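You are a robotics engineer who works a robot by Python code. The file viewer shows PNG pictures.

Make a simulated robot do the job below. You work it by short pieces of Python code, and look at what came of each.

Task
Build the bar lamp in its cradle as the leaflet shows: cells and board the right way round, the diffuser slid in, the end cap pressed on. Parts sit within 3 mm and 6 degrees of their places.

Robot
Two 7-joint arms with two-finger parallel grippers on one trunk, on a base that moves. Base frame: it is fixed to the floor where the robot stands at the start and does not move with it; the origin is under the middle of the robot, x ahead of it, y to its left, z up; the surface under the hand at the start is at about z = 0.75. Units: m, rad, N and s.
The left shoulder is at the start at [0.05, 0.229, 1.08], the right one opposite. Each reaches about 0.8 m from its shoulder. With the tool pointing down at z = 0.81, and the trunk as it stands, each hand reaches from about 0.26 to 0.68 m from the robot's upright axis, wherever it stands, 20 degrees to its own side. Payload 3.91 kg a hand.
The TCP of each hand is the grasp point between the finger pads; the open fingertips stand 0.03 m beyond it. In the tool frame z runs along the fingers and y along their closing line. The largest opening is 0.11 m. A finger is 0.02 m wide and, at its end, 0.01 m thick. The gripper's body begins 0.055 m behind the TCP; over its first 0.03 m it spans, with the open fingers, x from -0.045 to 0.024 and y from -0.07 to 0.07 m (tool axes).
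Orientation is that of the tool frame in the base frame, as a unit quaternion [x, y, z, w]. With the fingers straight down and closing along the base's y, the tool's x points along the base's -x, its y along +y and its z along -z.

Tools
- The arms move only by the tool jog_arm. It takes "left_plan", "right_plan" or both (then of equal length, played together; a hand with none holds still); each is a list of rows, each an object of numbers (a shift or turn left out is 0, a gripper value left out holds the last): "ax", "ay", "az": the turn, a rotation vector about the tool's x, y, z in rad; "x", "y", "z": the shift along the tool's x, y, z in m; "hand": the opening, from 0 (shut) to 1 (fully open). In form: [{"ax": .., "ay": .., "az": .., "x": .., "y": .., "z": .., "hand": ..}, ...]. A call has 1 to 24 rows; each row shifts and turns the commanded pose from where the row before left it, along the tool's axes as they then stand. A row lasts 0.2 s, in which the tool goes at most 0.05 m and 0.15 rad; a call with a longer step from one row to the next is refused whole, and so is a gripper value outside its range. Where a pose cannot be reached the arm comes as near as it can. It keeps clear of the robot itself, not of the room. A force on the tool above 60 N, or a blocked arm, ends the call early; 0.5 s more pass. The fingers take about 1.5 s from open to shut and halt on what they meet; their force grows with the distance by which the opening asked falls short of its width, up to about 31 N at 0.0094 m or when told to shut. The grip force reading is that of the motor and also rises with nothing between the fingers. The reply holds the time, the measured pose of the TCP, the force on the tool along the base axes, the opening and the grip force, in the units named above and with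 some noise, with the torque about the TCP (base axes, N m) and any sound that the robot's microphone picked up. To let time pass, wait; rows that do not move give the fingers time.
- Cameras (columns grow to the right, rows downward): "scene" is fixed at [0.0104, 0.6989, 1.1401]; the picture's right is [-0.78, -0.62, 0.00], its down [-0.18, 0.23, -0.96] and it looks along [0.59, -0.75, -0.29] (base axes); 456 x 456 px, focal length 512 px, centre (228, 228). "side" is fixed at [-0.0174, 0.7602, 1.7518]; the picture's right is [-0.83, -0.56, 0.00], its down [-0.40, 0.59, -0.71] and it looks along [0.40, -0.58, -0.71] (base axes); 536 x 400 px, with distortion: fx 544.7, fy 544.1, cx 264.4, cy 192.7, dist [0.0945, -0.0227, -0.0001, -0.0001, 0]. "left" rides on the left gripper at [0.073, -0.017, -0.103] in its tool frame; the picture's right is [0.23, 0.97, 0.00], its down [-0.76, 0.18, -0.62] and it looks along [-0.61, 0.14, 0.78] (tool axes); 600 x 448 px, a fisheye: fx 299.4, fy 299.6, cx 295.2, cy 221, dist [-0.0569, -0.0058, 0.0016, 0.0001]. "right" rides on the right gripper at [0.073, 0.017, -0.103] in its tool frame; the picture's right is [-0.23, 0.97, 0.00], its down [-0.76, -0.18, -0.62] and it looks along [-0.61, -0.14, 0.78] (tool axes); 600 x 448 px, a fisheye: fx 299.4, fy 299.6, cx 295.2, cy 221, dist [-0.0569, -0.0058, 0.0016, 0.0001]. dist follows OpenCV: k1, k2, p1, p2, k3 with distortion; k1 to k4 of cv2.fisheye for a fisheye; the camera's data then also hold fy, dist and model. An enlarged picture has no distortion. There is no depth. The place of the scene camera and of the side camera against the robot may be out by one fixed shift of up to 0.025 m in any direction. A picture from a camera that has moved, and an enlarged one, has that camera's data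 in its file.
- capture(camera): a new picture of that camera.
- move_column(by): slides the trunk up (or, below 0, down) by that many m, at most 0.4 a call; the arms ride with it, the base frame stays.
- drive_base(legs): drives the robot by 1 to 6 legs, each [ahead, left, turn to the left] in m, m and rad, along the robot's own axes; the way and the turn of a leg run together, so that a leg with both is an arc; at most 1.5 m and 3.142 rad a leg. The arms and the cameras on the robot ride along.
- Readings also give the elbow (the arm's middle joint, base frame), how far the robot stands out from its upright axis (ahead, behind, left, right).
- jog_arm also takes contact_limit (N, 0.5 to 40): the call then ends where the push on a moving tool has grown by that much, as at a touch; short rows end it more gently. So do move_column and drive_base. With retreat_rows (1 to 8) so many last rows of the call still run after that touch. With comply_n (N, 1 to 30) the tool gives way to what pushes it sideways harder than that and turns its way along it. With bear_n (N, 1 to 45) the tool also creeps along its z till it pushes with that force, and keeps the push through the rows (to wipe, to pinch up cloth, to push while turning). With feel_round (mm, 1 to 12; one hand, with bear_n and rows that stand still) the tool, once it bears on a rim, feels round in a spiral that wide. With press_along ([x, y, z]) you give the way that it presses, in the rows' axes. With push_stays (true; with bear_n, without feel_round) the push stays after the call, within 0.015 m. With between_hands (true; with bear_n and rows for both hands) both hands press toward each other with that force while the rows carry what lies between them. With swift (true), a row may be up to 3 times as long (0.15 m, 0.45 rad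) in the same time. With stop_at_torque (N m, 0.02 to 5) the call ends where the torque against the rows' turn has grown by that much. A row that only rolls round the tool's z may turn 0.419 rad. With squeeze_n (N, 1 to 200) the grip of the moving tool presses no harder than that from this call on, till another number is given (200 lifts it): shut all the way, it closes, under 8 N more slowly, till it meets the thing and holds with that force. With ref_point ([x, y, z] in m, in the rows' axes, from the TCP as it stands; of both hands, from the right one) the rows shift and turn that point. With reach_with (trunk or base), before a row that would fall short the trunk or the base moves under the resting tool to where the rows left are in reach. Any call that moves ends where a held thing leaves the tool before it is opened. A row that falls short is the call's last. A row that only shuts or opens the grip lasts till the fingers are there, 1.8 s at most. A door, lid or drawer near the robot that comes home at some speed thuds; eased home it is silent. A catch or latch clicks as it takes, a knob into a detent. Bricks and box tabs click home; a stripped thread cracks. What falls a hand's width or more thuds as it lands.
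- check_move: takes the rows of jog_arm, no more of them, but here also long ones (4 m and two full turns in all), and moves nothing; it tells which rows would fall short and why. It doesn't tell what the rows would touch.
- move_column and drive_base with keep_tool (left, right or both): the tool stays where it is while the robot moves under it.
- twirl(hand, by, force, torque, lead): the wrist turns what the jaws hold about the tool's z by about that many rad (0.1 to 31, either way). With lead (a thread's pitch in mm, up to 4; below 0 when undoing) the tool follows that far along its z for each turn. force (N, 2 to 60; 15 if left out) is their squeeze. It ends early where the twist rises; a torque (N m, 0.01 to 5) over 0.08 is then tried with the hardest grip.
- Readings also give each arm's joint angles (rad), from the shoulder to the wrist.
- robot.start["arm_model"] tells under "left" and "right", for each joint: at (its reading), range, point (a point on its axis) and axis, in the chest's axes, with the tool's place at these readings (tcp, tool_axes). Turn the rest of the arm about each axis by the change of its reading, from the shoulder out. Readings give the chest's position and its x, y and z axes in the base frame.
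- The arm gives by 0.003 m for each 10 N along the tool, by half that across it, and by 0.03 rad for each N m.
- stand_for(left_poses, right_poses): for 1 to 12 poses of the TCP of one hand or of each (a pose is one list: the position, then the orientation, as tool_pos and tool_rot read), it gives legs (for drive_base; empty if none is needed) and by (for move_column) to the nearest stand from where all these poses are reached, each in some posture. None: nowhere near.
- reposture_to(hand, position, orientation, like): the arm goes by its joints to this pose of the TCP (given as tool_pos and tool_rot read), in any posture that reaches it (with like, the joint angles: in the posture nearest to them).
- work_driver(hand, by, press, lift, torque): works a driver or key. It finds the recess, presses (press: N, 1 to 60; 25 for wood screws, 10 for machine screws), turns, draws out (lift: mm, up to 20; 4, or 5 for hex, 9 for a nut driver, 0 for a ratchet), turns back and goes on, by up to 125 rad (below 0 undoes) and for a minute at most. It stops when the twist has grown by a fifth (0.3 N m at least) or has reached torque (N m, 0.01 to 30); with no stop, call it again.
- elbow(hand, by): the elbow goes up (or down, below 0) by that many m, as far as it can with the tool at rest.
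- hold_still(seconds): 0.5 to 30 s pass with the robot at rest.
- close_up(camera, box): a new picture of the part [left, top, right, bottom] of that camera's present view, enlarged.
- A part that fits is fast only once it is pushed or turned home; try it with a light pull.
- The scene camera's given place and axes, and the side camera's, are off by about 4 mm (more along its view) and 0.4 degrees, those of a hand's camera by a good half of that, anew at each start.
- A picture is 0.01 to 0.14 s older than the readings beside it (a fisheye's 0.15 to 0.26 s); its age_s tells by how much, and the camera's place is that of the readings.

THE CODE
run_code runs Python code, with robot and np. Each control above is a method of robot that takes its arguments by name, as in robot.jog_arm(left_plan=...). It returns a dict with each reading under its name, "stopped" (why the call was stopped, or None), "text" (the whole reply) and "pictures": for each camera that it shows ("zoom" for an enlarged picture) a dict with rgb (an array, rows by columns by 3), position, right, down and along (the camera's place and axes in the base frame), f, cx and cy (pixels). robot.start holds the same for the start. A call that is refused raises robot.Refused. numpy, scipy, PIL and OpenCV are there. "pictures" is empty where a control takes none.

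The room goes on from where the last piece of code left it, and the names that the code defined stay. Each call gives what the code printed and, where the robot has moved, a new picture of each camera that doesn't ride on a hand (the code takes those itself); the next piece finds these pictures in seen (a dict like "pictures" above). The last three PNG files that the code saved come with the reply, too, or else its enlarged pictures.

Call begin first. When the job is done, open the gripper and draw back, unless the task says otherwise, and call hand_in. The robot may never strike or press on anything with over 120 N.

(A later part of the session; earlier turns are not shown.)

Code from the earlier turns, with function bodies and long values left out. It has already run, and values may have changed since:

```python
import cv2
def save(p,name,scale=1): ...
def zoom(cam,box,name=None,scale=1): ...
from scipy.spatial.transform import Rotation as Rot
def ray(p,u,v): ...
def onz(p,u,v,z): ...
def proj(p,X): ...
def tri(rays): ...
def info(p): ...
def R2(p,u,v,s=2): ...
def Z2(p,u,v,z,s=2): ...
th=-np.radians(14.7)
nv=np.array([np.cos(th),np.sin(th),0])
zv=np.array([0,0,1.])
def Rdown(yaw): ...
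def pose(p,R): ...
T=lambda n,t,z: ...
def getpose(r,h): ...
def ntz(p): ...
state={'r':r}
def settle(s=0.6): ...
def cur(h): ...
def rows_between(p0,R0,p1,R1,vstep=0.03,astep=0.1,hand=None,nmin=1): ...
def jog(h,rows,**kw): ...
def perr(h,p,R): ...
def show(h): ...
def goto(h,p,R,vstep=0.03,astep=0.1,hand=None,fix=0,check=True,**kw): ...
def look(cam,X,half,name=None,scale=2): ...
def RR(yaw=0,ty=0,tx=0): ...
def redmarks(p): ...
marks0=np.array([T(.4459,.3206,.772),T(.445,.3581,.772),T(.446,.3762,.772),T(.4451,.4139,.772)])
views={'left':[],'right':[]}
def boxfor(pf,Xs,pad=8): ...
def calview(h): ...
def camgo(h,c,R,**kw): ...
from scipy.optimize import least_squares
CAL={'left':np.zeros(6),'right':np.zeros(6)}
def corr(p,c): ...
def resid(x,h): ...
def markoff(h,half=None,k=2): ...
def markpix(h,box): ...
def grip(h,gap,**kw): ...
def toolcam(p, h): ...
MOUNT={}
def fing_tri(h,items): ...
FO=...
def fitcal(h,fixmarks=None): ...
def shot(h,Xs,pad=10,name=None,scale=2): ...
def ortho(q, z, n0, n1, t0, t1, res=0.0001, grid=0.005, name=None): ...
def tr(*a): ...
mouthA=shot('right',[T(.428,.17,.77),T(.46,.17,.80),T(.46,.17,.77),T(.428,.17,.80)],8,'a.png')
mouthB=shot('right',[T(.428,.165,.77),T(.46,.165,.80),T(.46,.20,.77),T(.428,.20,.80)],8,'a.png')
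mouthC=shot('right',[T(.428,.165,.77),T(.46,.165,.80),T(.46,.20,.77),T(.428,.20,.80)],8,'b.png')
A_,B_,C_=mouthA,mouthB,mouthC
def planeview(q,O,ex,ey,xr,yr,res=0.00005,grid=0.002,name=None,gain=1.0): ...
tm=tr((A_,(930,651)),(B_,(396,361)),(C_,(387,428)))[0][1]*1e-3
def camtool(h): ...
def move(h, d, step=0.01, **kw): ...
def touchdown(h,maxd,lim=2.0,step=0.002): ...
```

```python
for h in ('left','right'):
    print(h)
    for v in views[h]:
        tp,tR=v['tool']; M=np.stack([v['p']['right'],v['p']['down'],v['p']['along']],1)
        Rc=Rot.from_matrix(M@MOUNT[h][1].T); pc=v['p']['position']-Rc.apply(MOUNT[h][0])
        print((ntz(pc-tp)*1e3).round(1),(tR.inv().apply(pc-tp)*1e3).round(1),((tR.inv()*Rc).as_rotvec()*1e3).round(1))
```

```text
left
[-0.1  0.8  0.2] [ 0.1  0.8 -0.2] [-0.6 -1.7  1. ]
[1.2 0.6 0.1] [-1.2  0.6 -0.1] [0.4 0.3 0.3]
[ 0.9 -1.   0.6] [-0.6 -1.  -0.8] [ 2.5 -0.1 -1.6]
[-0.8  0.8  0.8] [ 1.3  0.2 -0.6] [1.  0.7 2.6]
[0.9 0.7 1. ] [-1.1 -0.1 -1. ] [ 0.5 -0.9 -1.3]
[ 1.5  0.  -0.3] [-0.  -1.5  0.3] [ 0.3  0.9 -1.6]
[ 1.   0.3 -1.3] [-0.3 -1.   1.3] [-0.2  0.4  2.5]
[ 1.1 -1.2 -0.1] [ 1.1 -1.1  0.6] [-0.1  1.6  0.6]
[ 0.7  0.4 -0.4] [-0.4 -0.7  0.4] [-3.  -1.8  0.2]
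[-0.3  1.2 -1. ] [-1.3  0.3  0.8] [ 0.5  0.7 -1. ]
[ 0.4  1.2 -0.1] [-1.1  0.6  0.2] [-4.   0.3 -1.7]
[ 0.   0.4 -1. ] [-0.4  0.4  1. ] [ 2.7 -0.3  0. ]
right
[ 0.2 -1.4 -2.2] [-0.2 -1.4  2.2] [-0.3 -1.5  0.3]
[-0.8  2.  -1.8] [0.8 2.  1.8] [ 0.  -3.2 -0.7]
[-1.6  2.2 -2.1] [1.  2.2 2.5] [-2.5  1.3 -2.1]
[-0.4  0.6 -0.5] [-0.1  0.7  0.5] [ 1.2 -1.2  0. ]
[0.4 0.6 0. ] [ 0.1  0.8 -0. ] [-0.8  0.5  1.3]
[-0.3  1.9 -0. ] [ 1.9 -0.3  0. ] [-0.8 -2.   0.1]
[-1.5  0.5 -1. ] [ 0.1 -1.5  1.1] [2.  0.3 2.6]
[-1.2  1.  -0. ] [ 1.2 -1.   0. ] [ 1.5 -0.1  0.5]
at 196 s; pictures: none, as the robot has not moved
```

```python
def blendpose(p,tool,h,wp,wr):
    tp,tR=tool; M=np.stack([p['right'],p['down'],p['along']],1)
    Rc=Rot.from_matrix(M@MOUNT[h][1].T); pc=p['position']-Rc.apply(MOUNT[h][0])
    return tp+wp*(pc-tp), tR*Rot.from_rotvec(wr*(tR.inv()*Rc).as_rotvec())
def camfrom(p,tp,tR,h):
    q=dict(p); q['position']=tp+tR.apply(MOUNT[h][0]); q['right'],q['down'],q['along']=(tR.as_matrix()@MOUNT[h][1]).T
    return q
def fromshow(p,e): return T(*p),Rot.from_euler('z',th)*Rot.from_euler('xyz',np.radians(e))*Rot.from_quat([0,1,0,0])
def uncorr(q,c):
    M2=np.stack([q['right'],q['down'],q['along']],1); M=M2@Rot.from_rotvec(c[3:6]*1e-3).as_matrix().T
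    p=dict(q); p['right'],p['down'],p['along']=M.T; p['position']=q['position']-M@c[:3]*1e-3; return p
h2=lambda uv:(np.array(uv,float)+.5)/2-.5
OBS=[]
for h in views:
    for v in views[h]: OBS.append((h,v['p'],v['tool'],{'m%d'%k:np.array(o[:2]) for k,o in v['obs'].items()},0.06))
names=['nt','ft','nb','nf','ff']
OBS.append(('right',uncorr(mouthA,CAL['right']),fromshow([0.4713,0.1117,0.8298],[-0.15,-30.17,70.15]),dict(zip(names,map(h2,[(930,651),(299,883),(791,157),(686,243),(307,408)]))),0.12))
OBS.append(('right',uncorr(mouthB,CAL['right']),fromshow([0.4975,0.1343,0.8697],[0.02,9.84,0.17]),dict(zip(names,map(h2,[(396,361),(472,965),(353,414),(372,513),(418,857)]))),0.12))
OBS.append(('right',uncorr(mouthC,CAL['right']),fromshow([0.4347,0.1281,0.8726],[0.01,0.11,19.74]),dict(zip(names,map(h2,[(387,428),(251,947),(304,236),(288,346),(214,660)]))),0.12))
P0={'m%d'%k:marks0[k] for k in range(4)}
P0.update(nt=T(.430,.173,.791),ft=T(.4575,.173,.791),nb=T(.430,.173,.766),nf=T(.435,.173,.768),ff=T(.4526,.173,.768))
def fitall(wp,wr,floor=True,verbose=True):
    keys=list(P0); n=len(keys); base=[camfrom(p,*blendpose(p,tool,h,wp,wr),h) for h,p,tool,_,_ in OBS]
    def res(x):
        C={'left':x[:6],'right':x[6:12]}; wx,oy,zt=x[12:15]; P={k:P0[k]+x[15+3*i:18+3*i]*1e-3 for i,k in enumerate(keys)}
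        dv=x[15+3*n:].reshape(-1,3); out=[]
        for (h,p,tool,obs,sg),b,dd in zip(OBS,base,dv):
            q=corr(b,C[h]); q['position']=q['position']+dd*1e-3
            for k,o in obs.items():
                s=np.dot(P[k]-q['position'],q['along'])/q['f']*1e3
                out+=list((proj(q,P[k])[0]-o)*s/sg)
        out+=list(dv.ravel()/0.6)
        for h in FO:
            for p,g,sy,sx,uv in FO[h]:
                q=corr(camfrom(p,np.zeros(3),Rot.identity(),h),C[h])
                X=np.array([sx*wx*1e-3,sy*(g/2+oy*1e-3),zt*1e-3]); s=np.dot(X-q['position'],q['along'])/q['f']*1e3
                out+=list((proj(q,X)[0]-h2(uv))*s/0.15)
            out+=list(C[h][:3]/2.5)+list(C[h][3:]/4.5)
        out+=[(wx-9.7)/0.5,(oy-1)/0.5,(zt-30)/0.3]
        if floor: out+=[(P['m%d'%k][2]-(P['nf'][2]+P['ff'][2])/2-0.0001)*1e3/0.2 for k in range(4)]
        return np.array(out)
    s=least_squares(res,np.r_[np.zeros(12),9.7,1,30,np.zeros(3*n+3*len(OBS))])
    P={k:P0[k]+s.x[15+3*i:18+3*i]*1e-3 for i,k in enumerate(keys)}
    dv=s.x[15+3*n:].reshape(-1,3)
    print('wp',wp,'wr',wr,'cost',round(2*s.cost,1),'dv rms',dv.std(0).round(2),'L',s.x[:6].round(1),'R',s.x[6:12].round(1),s.x[12:15].round(2),'m0',(ntz(P['m0'])*1e3).round(1),'nf',(ntz(P['nf'])*1e3).round(1))
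    return {'left':s.x[:6].copy(),'right':s.x[6:12].copy()},P,dv
for wp,wr in ((1,1),(0,0),(0.3,0.3),(0.5,0.5)):
    fitall(wp,wr,floor=False)
C_,P_,dv=fitall(0.3,0.3)
for k in P_: print(k,(ntz(P_[k])*1e3).round(2))
```

```text
wp 1 wr 1 cost 123.1 dv rms [0.64 0.71 0.62] L [-1.3 -0.6 -1.2 -1.  -0.4 -3. ] R [ 1.  -1.3  2.7 -5.9 -1.3  1. ] [ 9.68  0.96 29.77] m0 [444.3 318.8 772.5] nf [435.  173.3 767.9]
wp 0 wr 0 cost 126.9 dv rms [0.48 0.55 0.66] L [-0.9 -0.4 -1.2  0.7 -2.6 -5. ] R [ 1.2 -1.7  3.  -6.8 -2.4 -0.5] [ 9.69  0.95 30.  ] m0 [444.3 318.2 773.9] nf [435.4 170.9 771.8]
wp 0.3 wr 0.3 cost 89.4 dv rms [0.42 0.39 0.58] L [-1.  -0.5 -1.2  0.2 -1.9 -4.4] R [ 1.1 -1.6  2.9 -6.5 -2.1 -0.1] [ 9.68  0.96 29.93] m0 [444.3 318.4 773.4] nf [435.2 171.6 770.6]
wp 0.5 wr 0.5 cost 81.7 dv rms [0.43 0.38 0.56] L [-1.1 -0.5 -1.2 -0.1 -1.5 -4. ] R [ 1.1 -1.5  2.8 -6.3 -1.9  0.3] [ 9.68  0.96 29.88] m0 [444.3 318.5 773.1] nf [435.2 172.1 769.8]
wp 0.3 wr 0.3 cost 93.9 dv rms [0.41 0.44 0.6 ] L [-1.  -0.5 -1.1  0.5 -1.9 -4.2] R [ 1.2 -1.6  3.  -6.2 -2.4 -0.2] [ 9.69  0.95 29.98] m0 [444.3 318.1 771.8] nf [435.1 171.2 771.7]
m0 [444.3  318.1  771.84]
m1 [443.23 355.88 771.91]
m2 [444.22 374.06 771.88]
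m3 [443.16 411.82 771.86]
nt [430.14 171.17 794.1 ]
ft [457.06 171.15 794.17]
nb [430.16 171.11 769.75]
nf [435.09 171.22 771.65]
ff [452.32 171.27 771.86]
at 196 s; pictures: none, as the robot has not moved
```

```python
CAL,PP,dv=fitall(0.5,0.5)
for k in PP: print(k,(ntz(PP[k])*1e3).round(2))
marks=np.array([PP['m%d'%k] for k in range(4)])
def est(h):
    p=robot.capture(camera=h)['pictures'][h]
    return blendpose(p,cur(h),h,.5,.5)
def shot(h,Xs,pad=10,name=None,scale=2,box=None):
    pf=robot.capture(camera=h)['pictures'][h]
    p=zoom(h,box or boxfor(pf,Xs,pad),name,scale)
    tp,tR=blendpose(p,cur(h),h,.5,.5)
    q=corr(camfrom(p,tp,tR,h),CAL[h]); q['tool']=(tp,tR); q['h']=h
    return q
def obsview(i,key='p'):
    h,p,tool,_,_=OBS[i]; v=views[h][i if h=='left' else i-len(views['left'])]
    q=corr(camfrom(v[key],*blendpose(p,tool,h,.5,.5),h),CAL[h]); q['position']=q['position']+dv[i]*1e-3; return q
ims=[ortho(obsview(i),0.7872,.426,.462,.30,.43,res=0.0001) for i in (1,2,13)]
save(np.vstack(ims),'a.png')
ims=[ortho(obsview(i,'wide'),0.7940,.416,.472,.16,.49,res=0.00025,grid=0.01) for i in (0,1,2,13)]
save(np.vstack(ims),'b.png')
```

```text
wp 0.5 wr 0.5 cost 87.8 dv rms [0.44 0.44 0.59] L [-1.1 -0.5 -1.1  0.1 -1.4 -3.8] R [ 1.2 -1.5  2.9 -5.9 -2.3  0.1] [ 9.69  0.95 29.94] m0 [444.3 318.2 771.3] nf [435.  171.6 771.1]
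m0 [444.29 318.17 771.26]
m1 [443.23 356.03 771.32]
m2 [444.23 374.25 771.29]
m3 [443.16 412.1  771.26]
nt [430.03 171.57 793.55]
ft [457.01 171.54 793.63]
nb [430.04 171.53 769.15]
nf [434.98 171.62 771.06]
ff [452.25 171.67 771.26]
at 196 s; pictures: a.png, b.png
```

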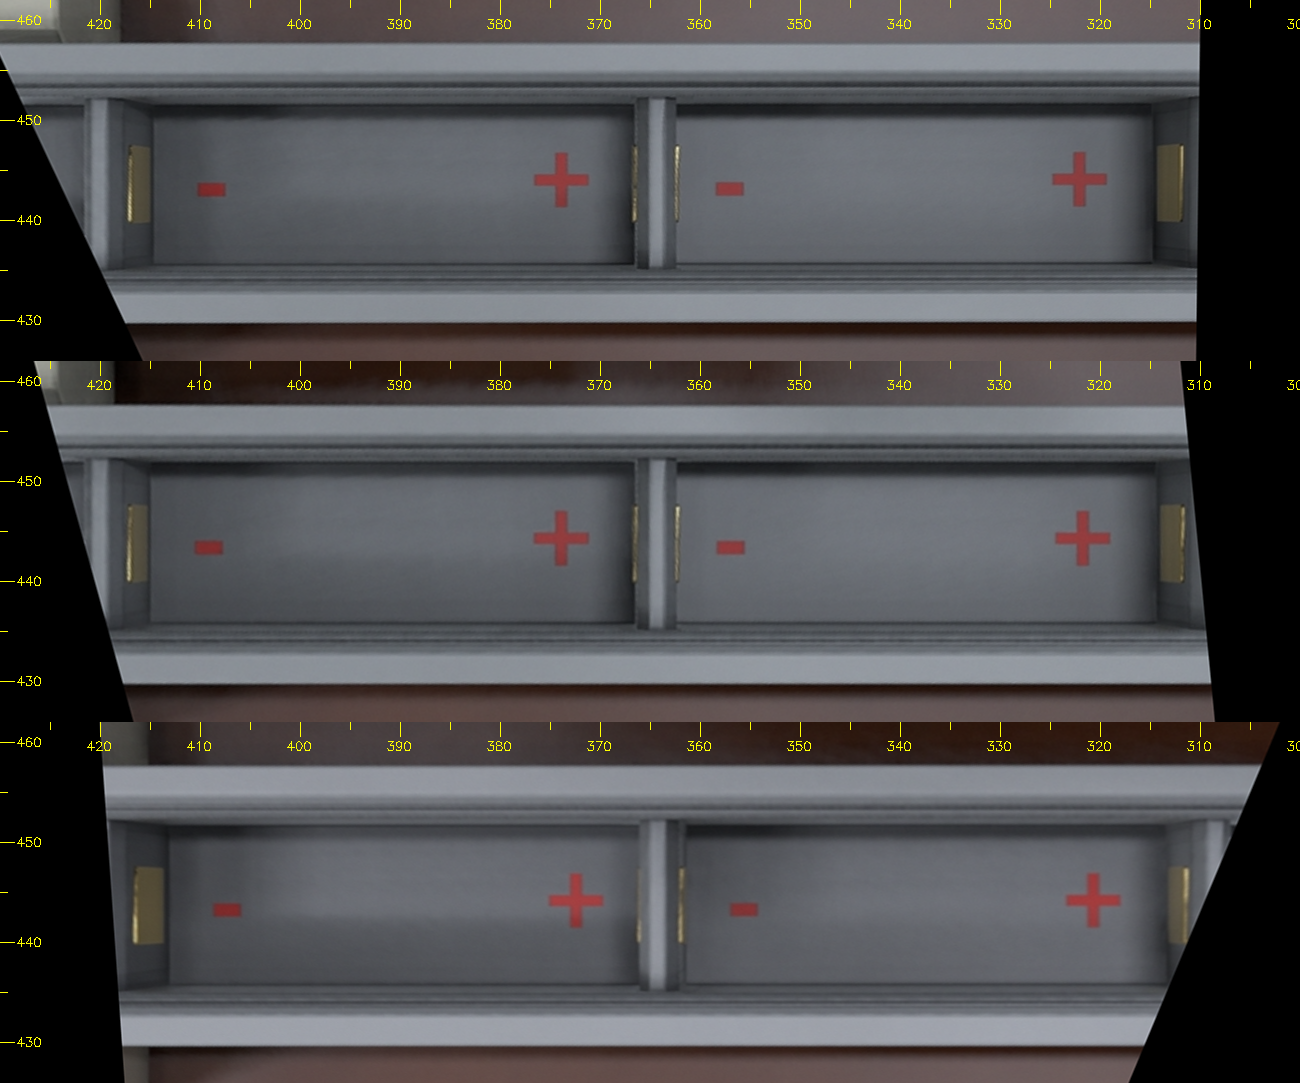

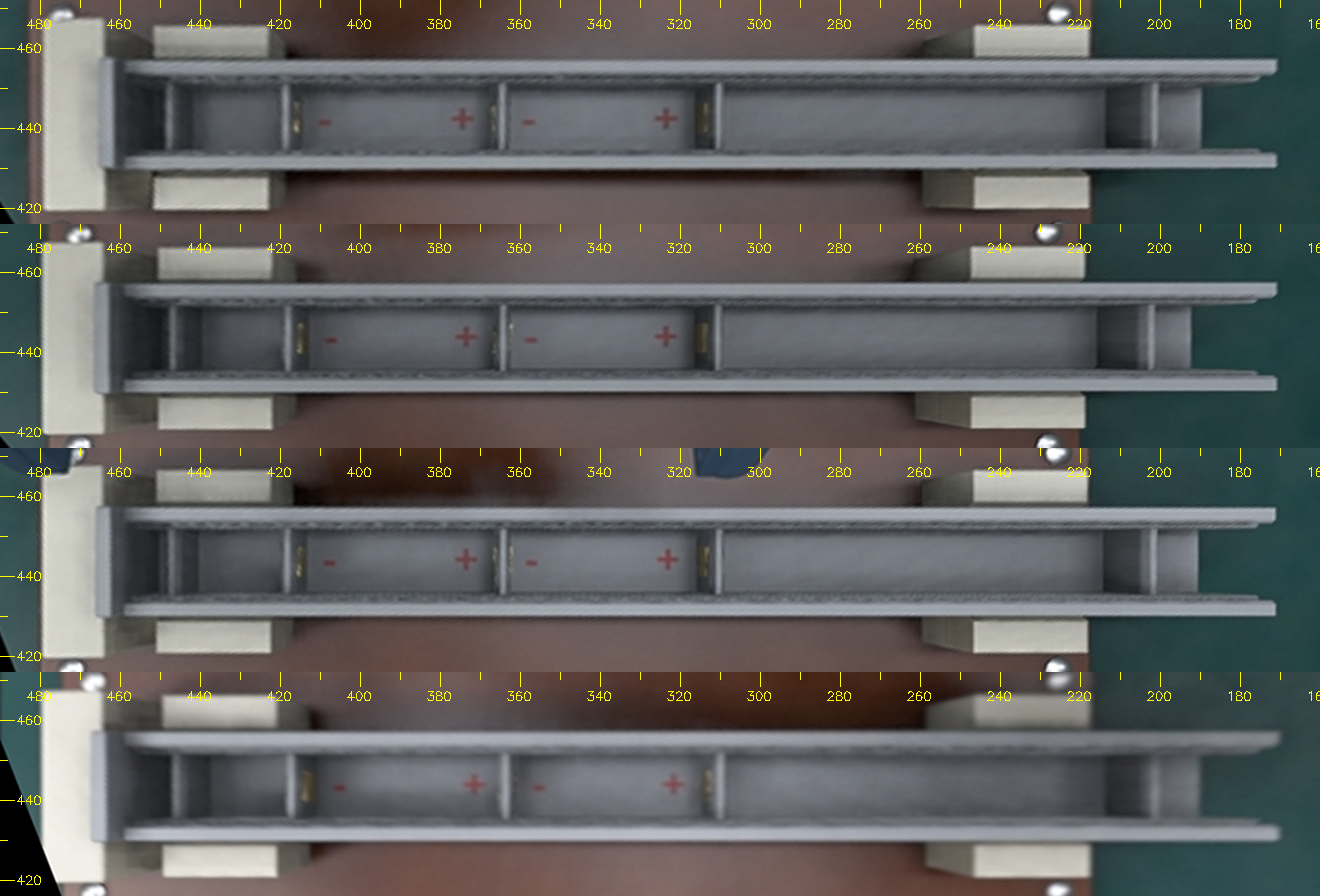

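```python
NH=0.4436
def cellfit(q,c,z,R=0.02):
    res=0.0001; n0,n1,t0,t1=c[0]-.032,c[0]+.032,c[1]-.016,c[1]+.016
    im=ortho(q,z,n0,n1,t0,t1,res,grid=0).astype(float)
    g=(im[...,1]-im[...,0]>12)&(im[...,1]-im[...,2]>12)
    nlab,lab,st,_=cv2.connectedComponentsWithStats(g.astype(np.uint8)); g=lab==lab[lab.shape[0]//2,lab.shape[1]//2]
    rows=[i for i in range(g.shape[0]) if g[i].sum()>0]; rows=np.array(rows[50:-50])
    L=np.array([np.where(g[i])[0][[0,-1]] for i in rows]); w=(L[:,1]-L[:,0]+1)*res
    a=np.polyfit(n1-rows*res,t1-L.mean(1)*res,1)
    return a,np.median(w)
goto('left',T(.717,.409,.88),RR(-8))
goto('left',T(.717,.409,.825),RR(-8)); show('left')
q=shot('left',[T(.685,.37,.762),T(.75,.425,.777),T(.685,.425,.762),T(.75,.37,.777)],4,'b.png',1.5)
print(ntz(q['tool'][0]))
for c in ((.717,.409),(.713,.379)):
    a,w=cellfit(q,c,0.7693); print(np.degrees(np.arctan(a[0])),np.polyval(a,c[0]),w)
ortho(q,0.7693,.68,.755,.36,.43,res=0.00008,name='a.png')
```

```text
left ntz [0.7161 0.4086 0.8271] rot vs down [-0.34 -0.07 -7.78] gap 0.0203 gf 0.1 F [-0.8  0.1  0.3] q [1.389, 0.492, -1.426, 1.025, -1.733, 1.534, -2.756]
[0.7168 0.4083 0.8271]
-8.967384727872503 0.4095474382830453 0.0137
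-8.694699517824432 0.3794641142385843 0.0137
at 200 s; pictures: scene, side, b.png, a.png
```

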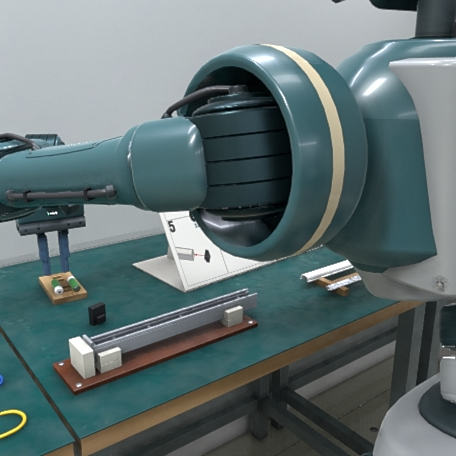

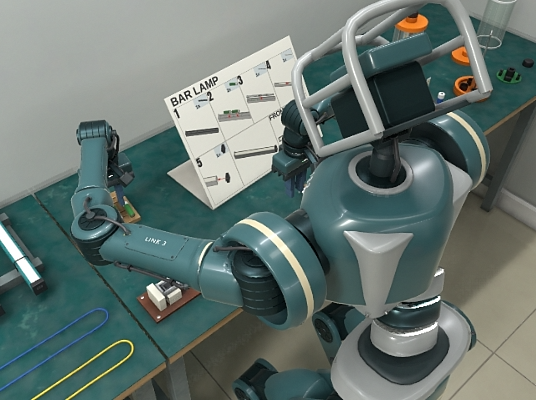

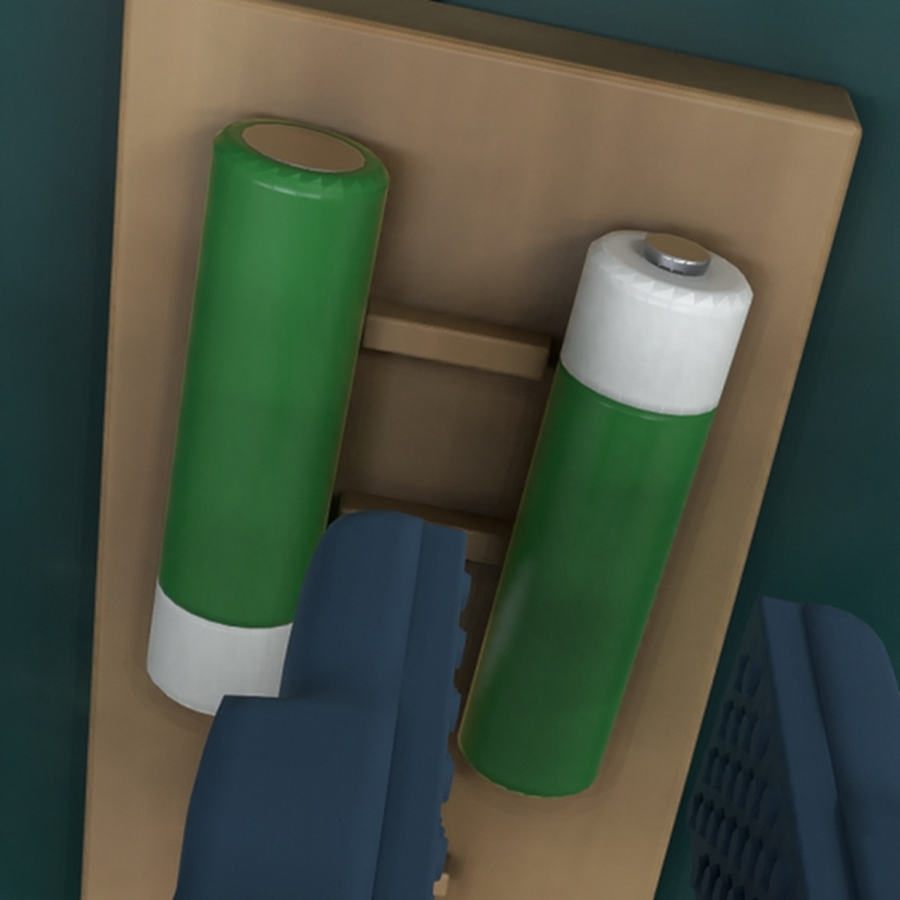

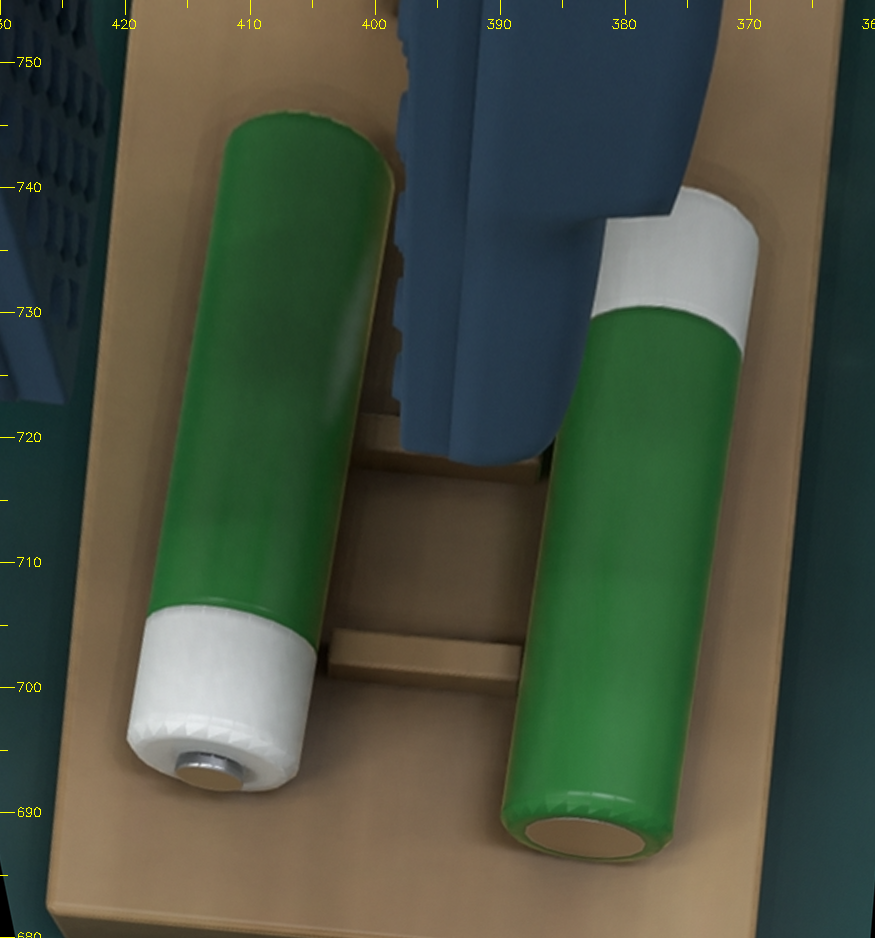

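```python
def nudge(h,d,dR=None,step=0.005,**kw):
    p0,R0=est(h); R1=R0 if dR is None else Rot.from_rotvec(T(*np.radians(dR)))*R0
    rows=rows_between(p0,R0,p0+T(*d),R1,vstep=step,astep=0.03)
    r=jog(h,rows,**kw); settle(0.7); return r
def goest(h,p,R,step=0.01,**kw):
    p0,R0=est(h); r=jog(h,rows_between(p0,R0,p,R,vstep=step,astep=0.08),**kw); settle(0.7); return r
def rel(R,R0): return np.degrees(ntz((R*R0.inv()).as_rotvec())).round(2)
goest('left',T(.7176,.4094,.812),RR(-8.9))
def cellcheck(c):
    q=shot('left',[T(c[0]-.03,c[1]-.022,.762),T(c[0]+.03,c[1]+.022,.777),T(c[0]-.03,c[1]+.022,.762),T(c[0]+.03,c[1]-.022,.777)],4,'b.png',1.5)
    a,w=cellfit(q,c,0.7692); tp=ntz(q['tool'][0])
    print('tool',tp,rel(q['tool'][1],RR(0)),'cell yaw',np.degrees(np.arctan(a[0])).round(2),'cell t - tool t',((np.polyval(a,tp[0])-tp[1])*1e3).round(2),'w',w)
    ortho(q,0.7692,c[0]-.035,c[0]+.035,c[1]-.03,c[1]+.03,res=0.00008,name='a.png')
    return q
q=cellcheck((.717,.409))
```

```text
tool [0.7188 0.41   0.8117] [ 0.14  0.08 -8.99] cell yaw -8.72 cell t - tool t -0.76 w 0.013000000000000001
at 202 s; pictures: scene, side, b.png, a.png
```

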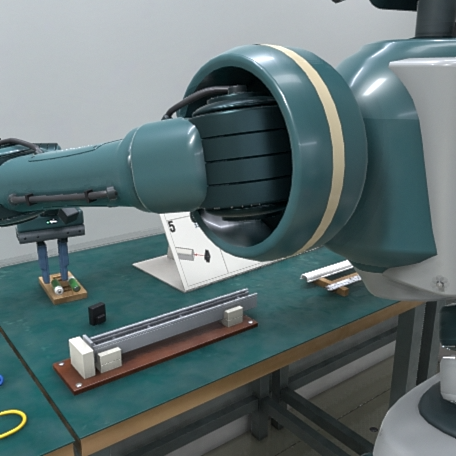

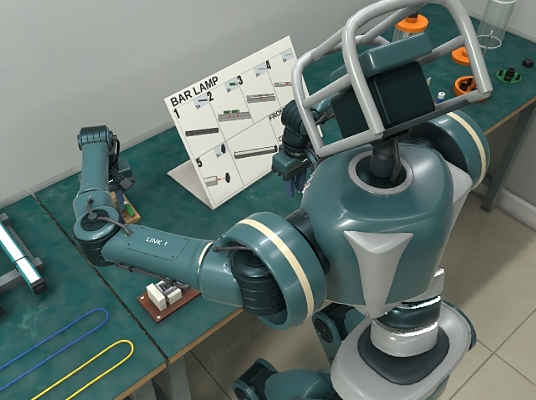

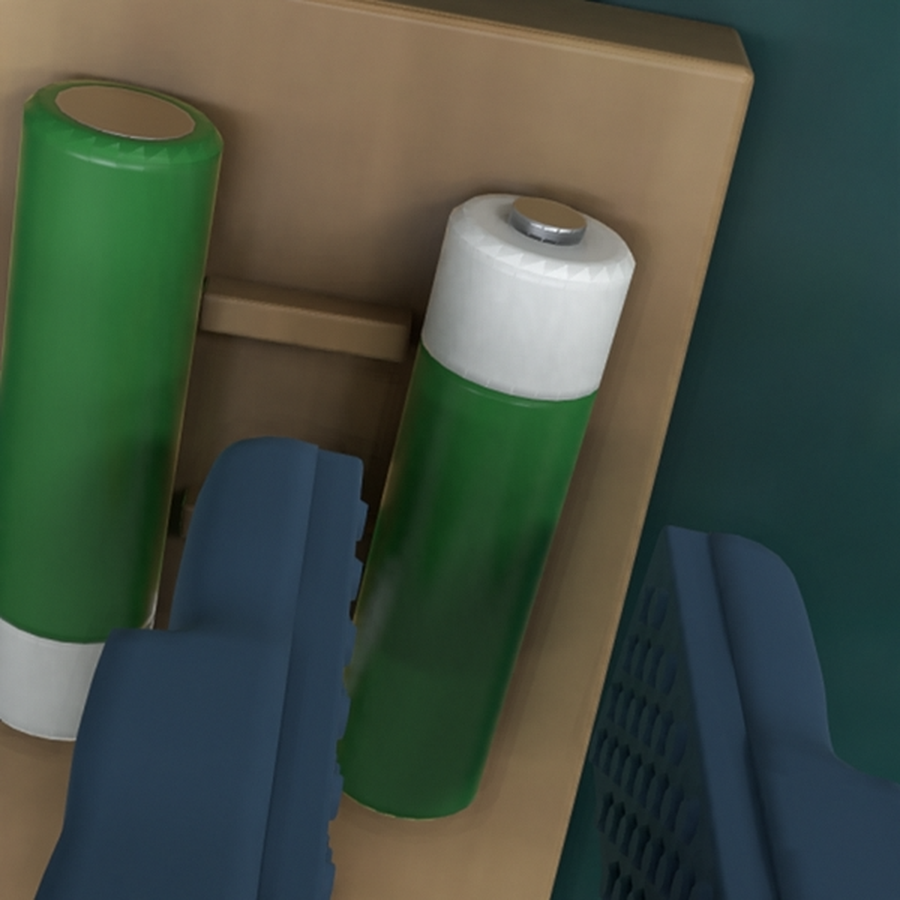

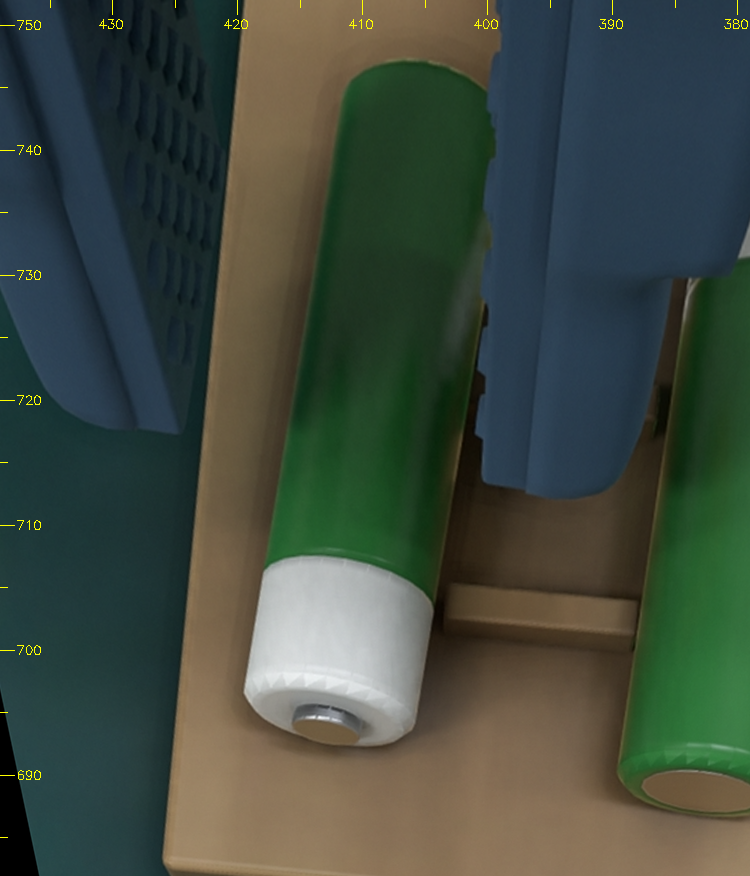

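```python
nudge('left',(0,-0.0007,-0.003))
touchdown('left',0.017,lim=2.0,step=0.001)
q=cellcheck((.717,.409))
```

```text
STOPPED: stopped in row 17 (left hand): the force on the tool changed by as much as was asked; the commanded pose now lies on the row's line, as far along as the tool got
touch [0.7186 0.4101 0.7955] [0.7187 0.4097 0.7952] [-0.8, -0.6, -0.1]
tool [0.7186 0.4099 0.7953] [ 0.09  0.12 -8.96] cell yaw -9.72 cell t - tool t -0.01 w 0.0129
at 208 s; pictures: scene, side, b.png, a.png
```

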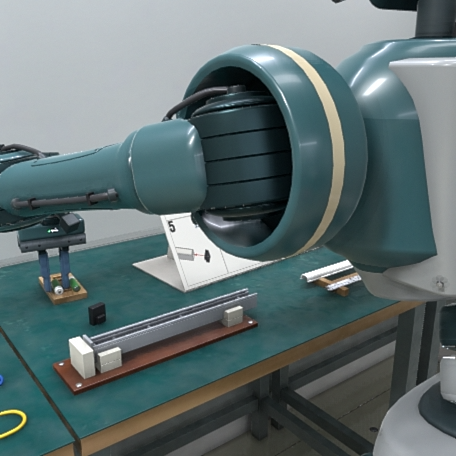

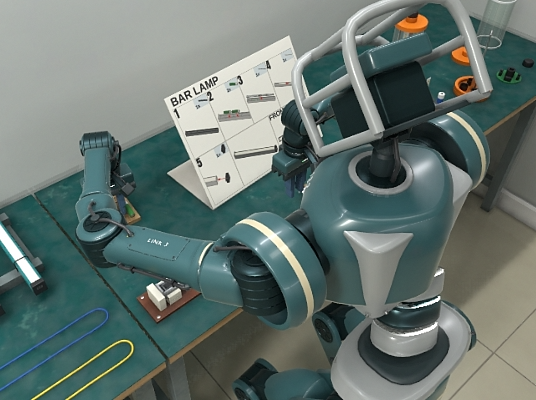

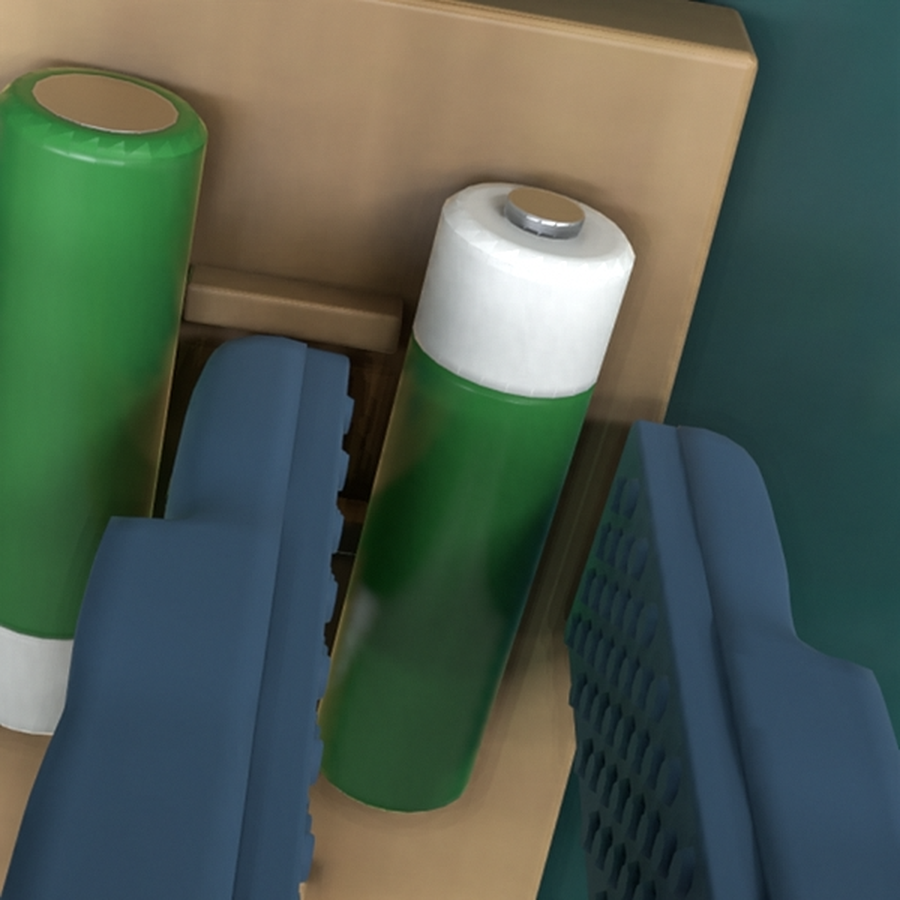

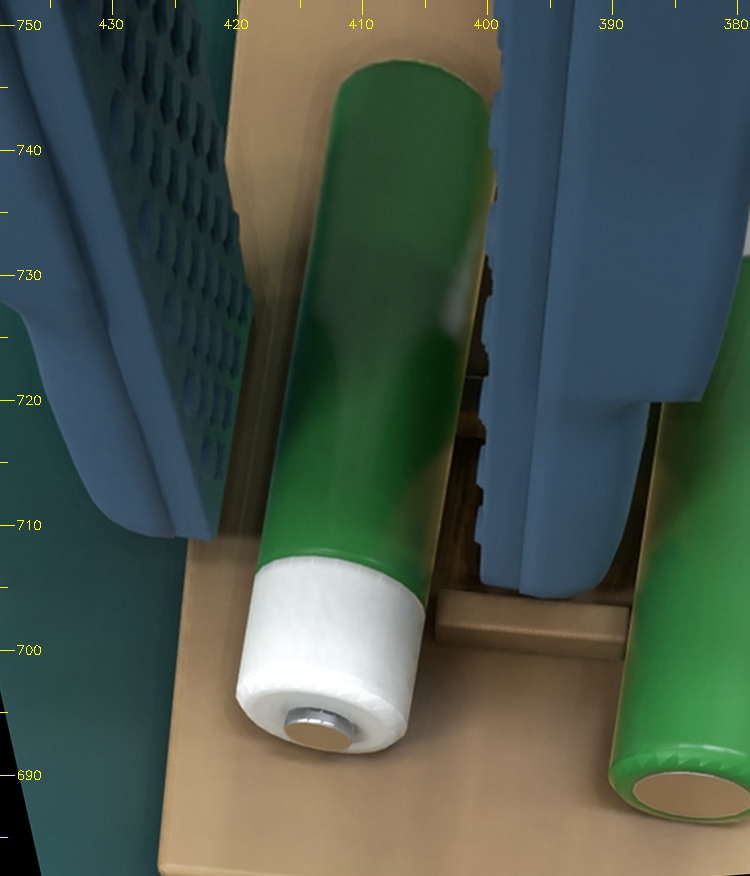

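```python
nudge('left',(0,0,0.001))
r=grip('left',0,squeeze_n=12); settle(); show('left'); print(ntz(est('left')[0]))
TB=[225,90,365,230]
def tshot(h,box,name=None,scale=2):
    p=zoom(h,box,name,scale); return toolcam(p,h)
c0=tshot('left',TB,'a.png',1.5)
move('left',(0,0,0.01),step=0.003); move('left',(0,0,0.06),step=0.02); settle(); show('left')
c1=tshot('left',TB,'b.png',1.5)
```

```text
left ntz [0.7192 0.4085 0.7969] rot vs down [ 0.09  0.14 -8.95] gap 0.013 gf 9.3 F [-0.  -0.6 -0.1] q [1.346, 0.469, -1.443, 0.979, -1.752, 1.482, -2.796]
[0.7188 0.4088 0.7971]
left ntz [0.718  0.4073 0.8667] rot vs down [ 0.09  0.14 -8.95] gap 0.0129 gf 12.3 F [-0.2 -0.3 -0.7] q [1.456, 0.492, -1.414, 1.033, -1.71, 1.607, -2.77]
at 214 s; pictures: scene, side, a.png, b.png
```

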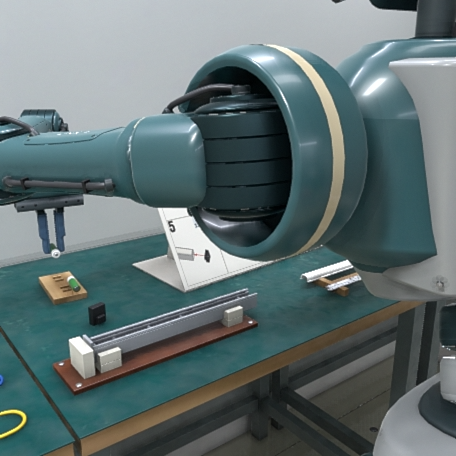

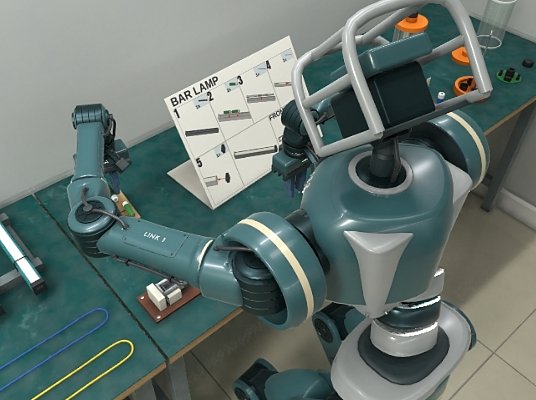

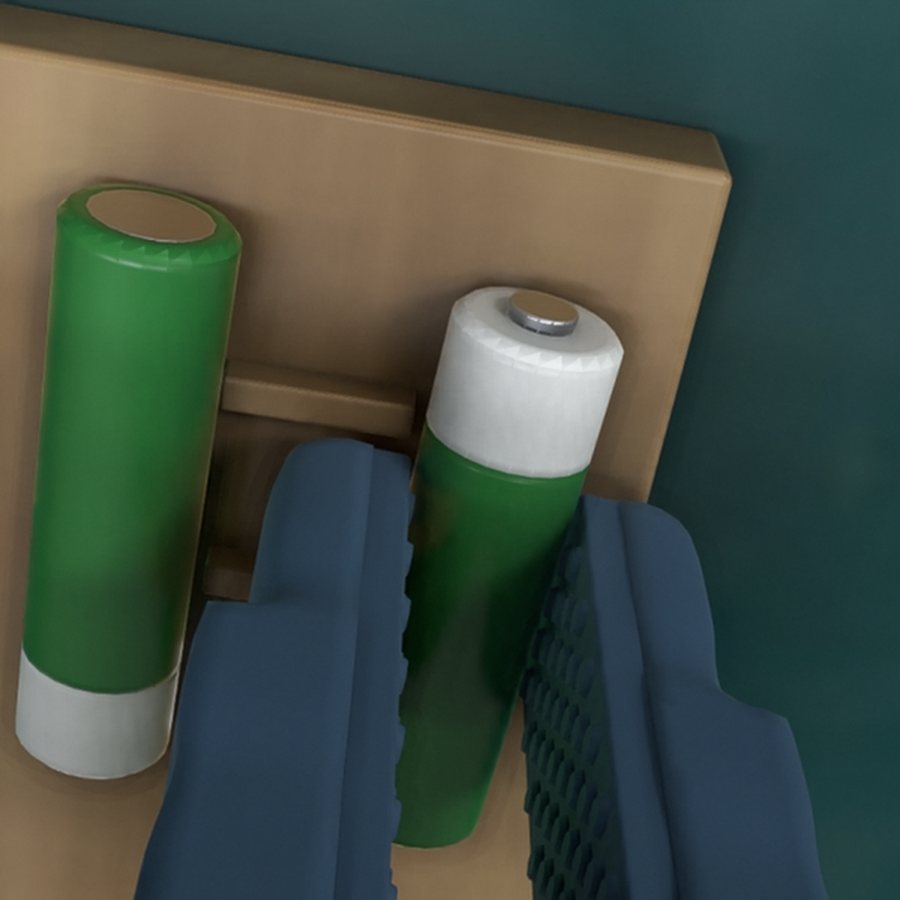

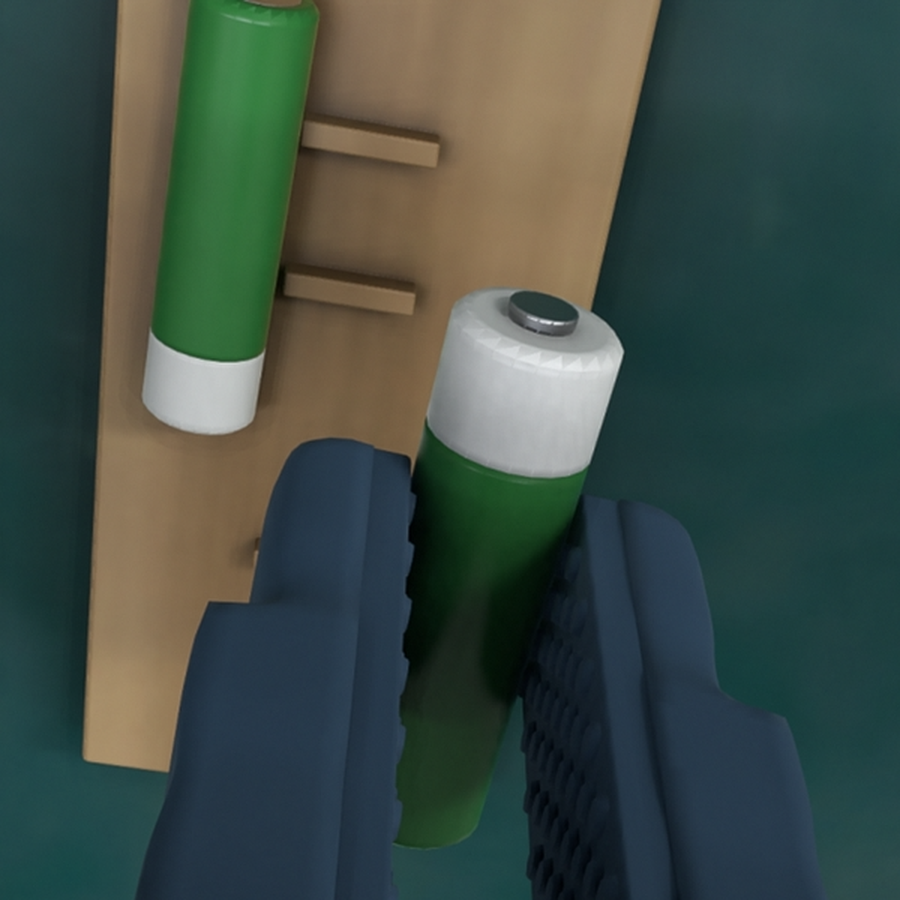

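```python
print('nub',Z2(c1,545,305,0.0277,1.5)*1e3,'far top',Z2(c1,432,849,0.0277-0.0066,1.5)*1e3)
goto('left',T(.56,.41,.88),RR(40),vstep=0.02,astep=0.08)
goto('left',T(NH,.392,.88),RR(90),vstep=0.02,astep=0.08); show('left')
goest('left',T(NH,.392,.845),RR(90))
def locate(h,ks=(0,1,2,3),name=None):
    # tool position against the housing, from the red marks (height from the readings)
    q=shot(h,marks[list(ks)],16,name,1.5); ds=[]
    for u,v,a in redmarks(q):
        X=onz(q,u,v,marks[0][2]); k=int(np.argmin(np.linalg.norm(marks-X,axis=1)))
        px=q['f']/np.dot(X-q['position'],q['along'])
        if np.linalg.norm(marks[k]-X)<0.004 and k in ks: ds.append(marks[k]-X); print('  mark',k,(ntz(marks[k]-X)*1e3).round(2),round(a/px**2*1e6,1))
    d=np.mean(ds,0); tp=q['tool'][0]+d
    print('tool vs housing',(ntz(tp)*1e3).round(2),rel(q['tool'][1],RR(90)))
    q['position']=q['position']+d; q['tool']=(tp,q['tool'][1])
    return q
q=locate('left',(0,1),'a.png')
c2=tshot('left',TB,'b.png',1.5)
```

```text
nub [25.6677 -0.0719 27.7   ] far top [-23.9245   2.3315  21.1   ]
left ntz [0.4444 0.3914 0.8802] rot vs down [ 0.52 -0.26 89.91] gap 0.0129 gf 11.9 F [-0.5 -0.4  0. ] q [1.3, 1.035, -1.311, 2.328, -1.648, 1.693, -0.302]
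  mark 0 [-0.95 -0.22  0.  ] 14.9
  mark 1 [-0.82 -0.32  0.05] 4.3
tool vs housing [444.05 391.69 845.43] [-0.08 -0.16  0.15]
at 222 s; pictures: scene, side, a.png, b.png
```

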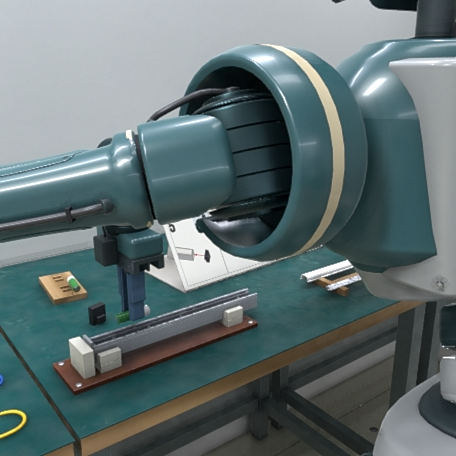

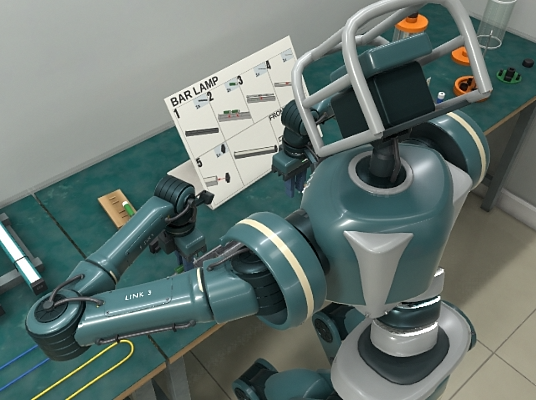

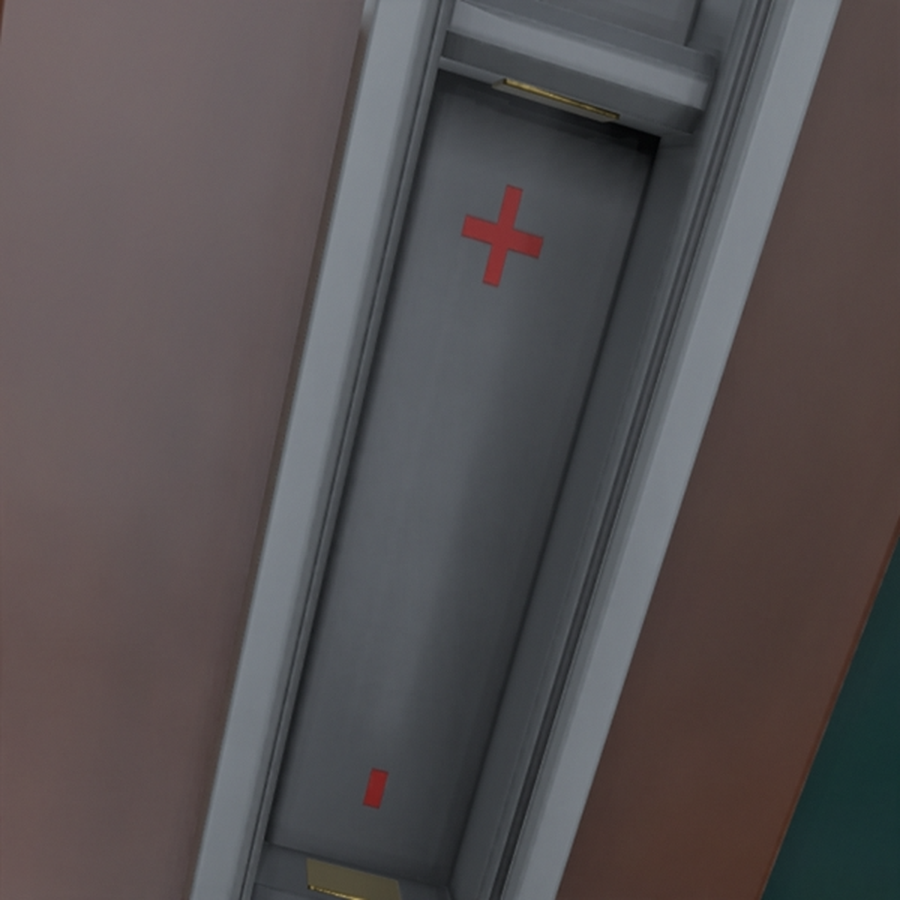

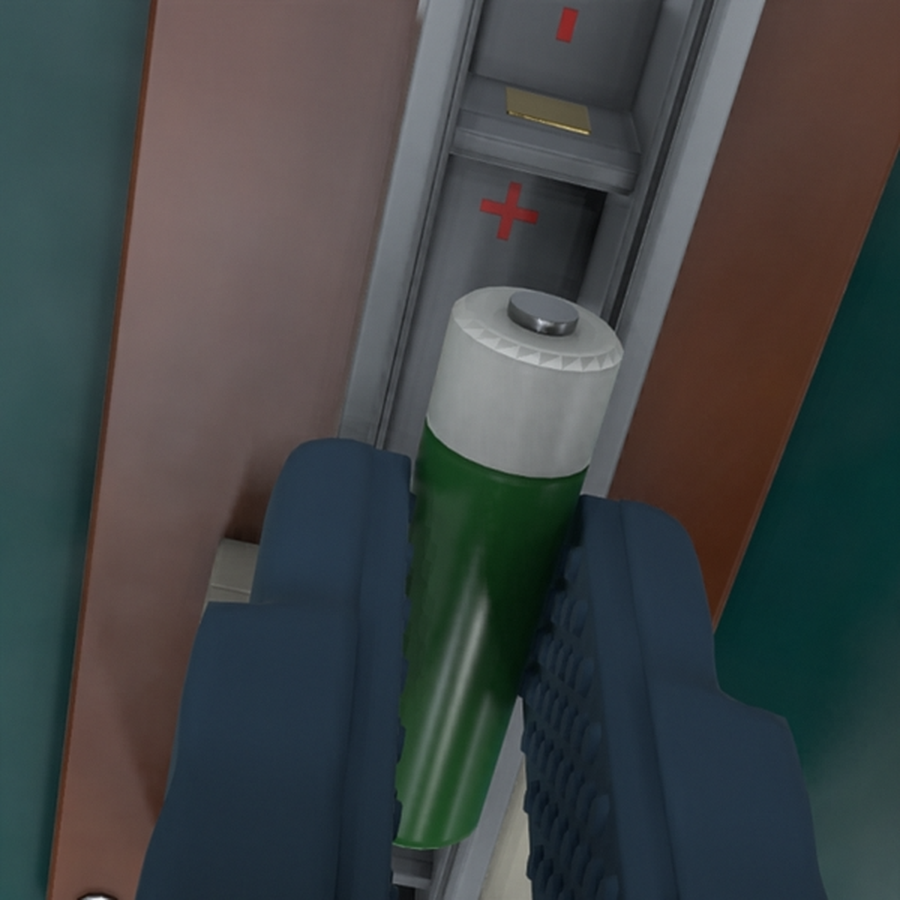

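```python
def servo(h,target,R,ks,n=3,tol=0.0004):
    for i in range(n):
        q=locate(h,ks); tp,tR=q['tool']; e=ntz(target-tp); e[2]=0
        if np.abs(e).max()<tol: break
        nudge(h,e)
    return q
nudge('left',(-0.0004,0.0012,-0.015))
q=servo('left',T(NH,.393,.83),RR(90),(0,1))
touchdown('left',0.010,lim=2.0,step=0.001)
q=locate('left',(0,1)); c2=tshot('left',TB,'b.png',1.5)
zoom('scene',[90,290,170,370],'a.png',2)
```

```text
mark 0 [0.44 0.37 0.  ] 14.8
  mark 1 [0.53 0.45 0.05] 4.3
tool vs housing [444.27 392.85 828.96] [-0.17 -0.21  0.11]
  mark 0 [-0.53 -0.43  0.  ] 14.9
  mark 1 [-0.45 -0.44  0.05] 4.4
tool vs housing [443.52 393.38 829.44] [-0.15 -0.18  0.09]
STOPPED: stopped in row 9 (left hand): the force on the tool changed by as much as was asked; the commanded pose now lies on the row's line, as far along as the tool got
touch [0.4422 0.3931 0.8245] [0.4445 0.3929 0.8245] [0.3, 0.1, -0.2]
  mark 0 [-0.55 -0.49  0.  ] 14.9
  mark 1 [-0.46 -0.57  0.05] 4.3
tool vs housing [442.85 392.46 824.53] [-0.09 -0.15  0.1 ]
at 228 s; pictures: scene, side, b.png, a.png
```

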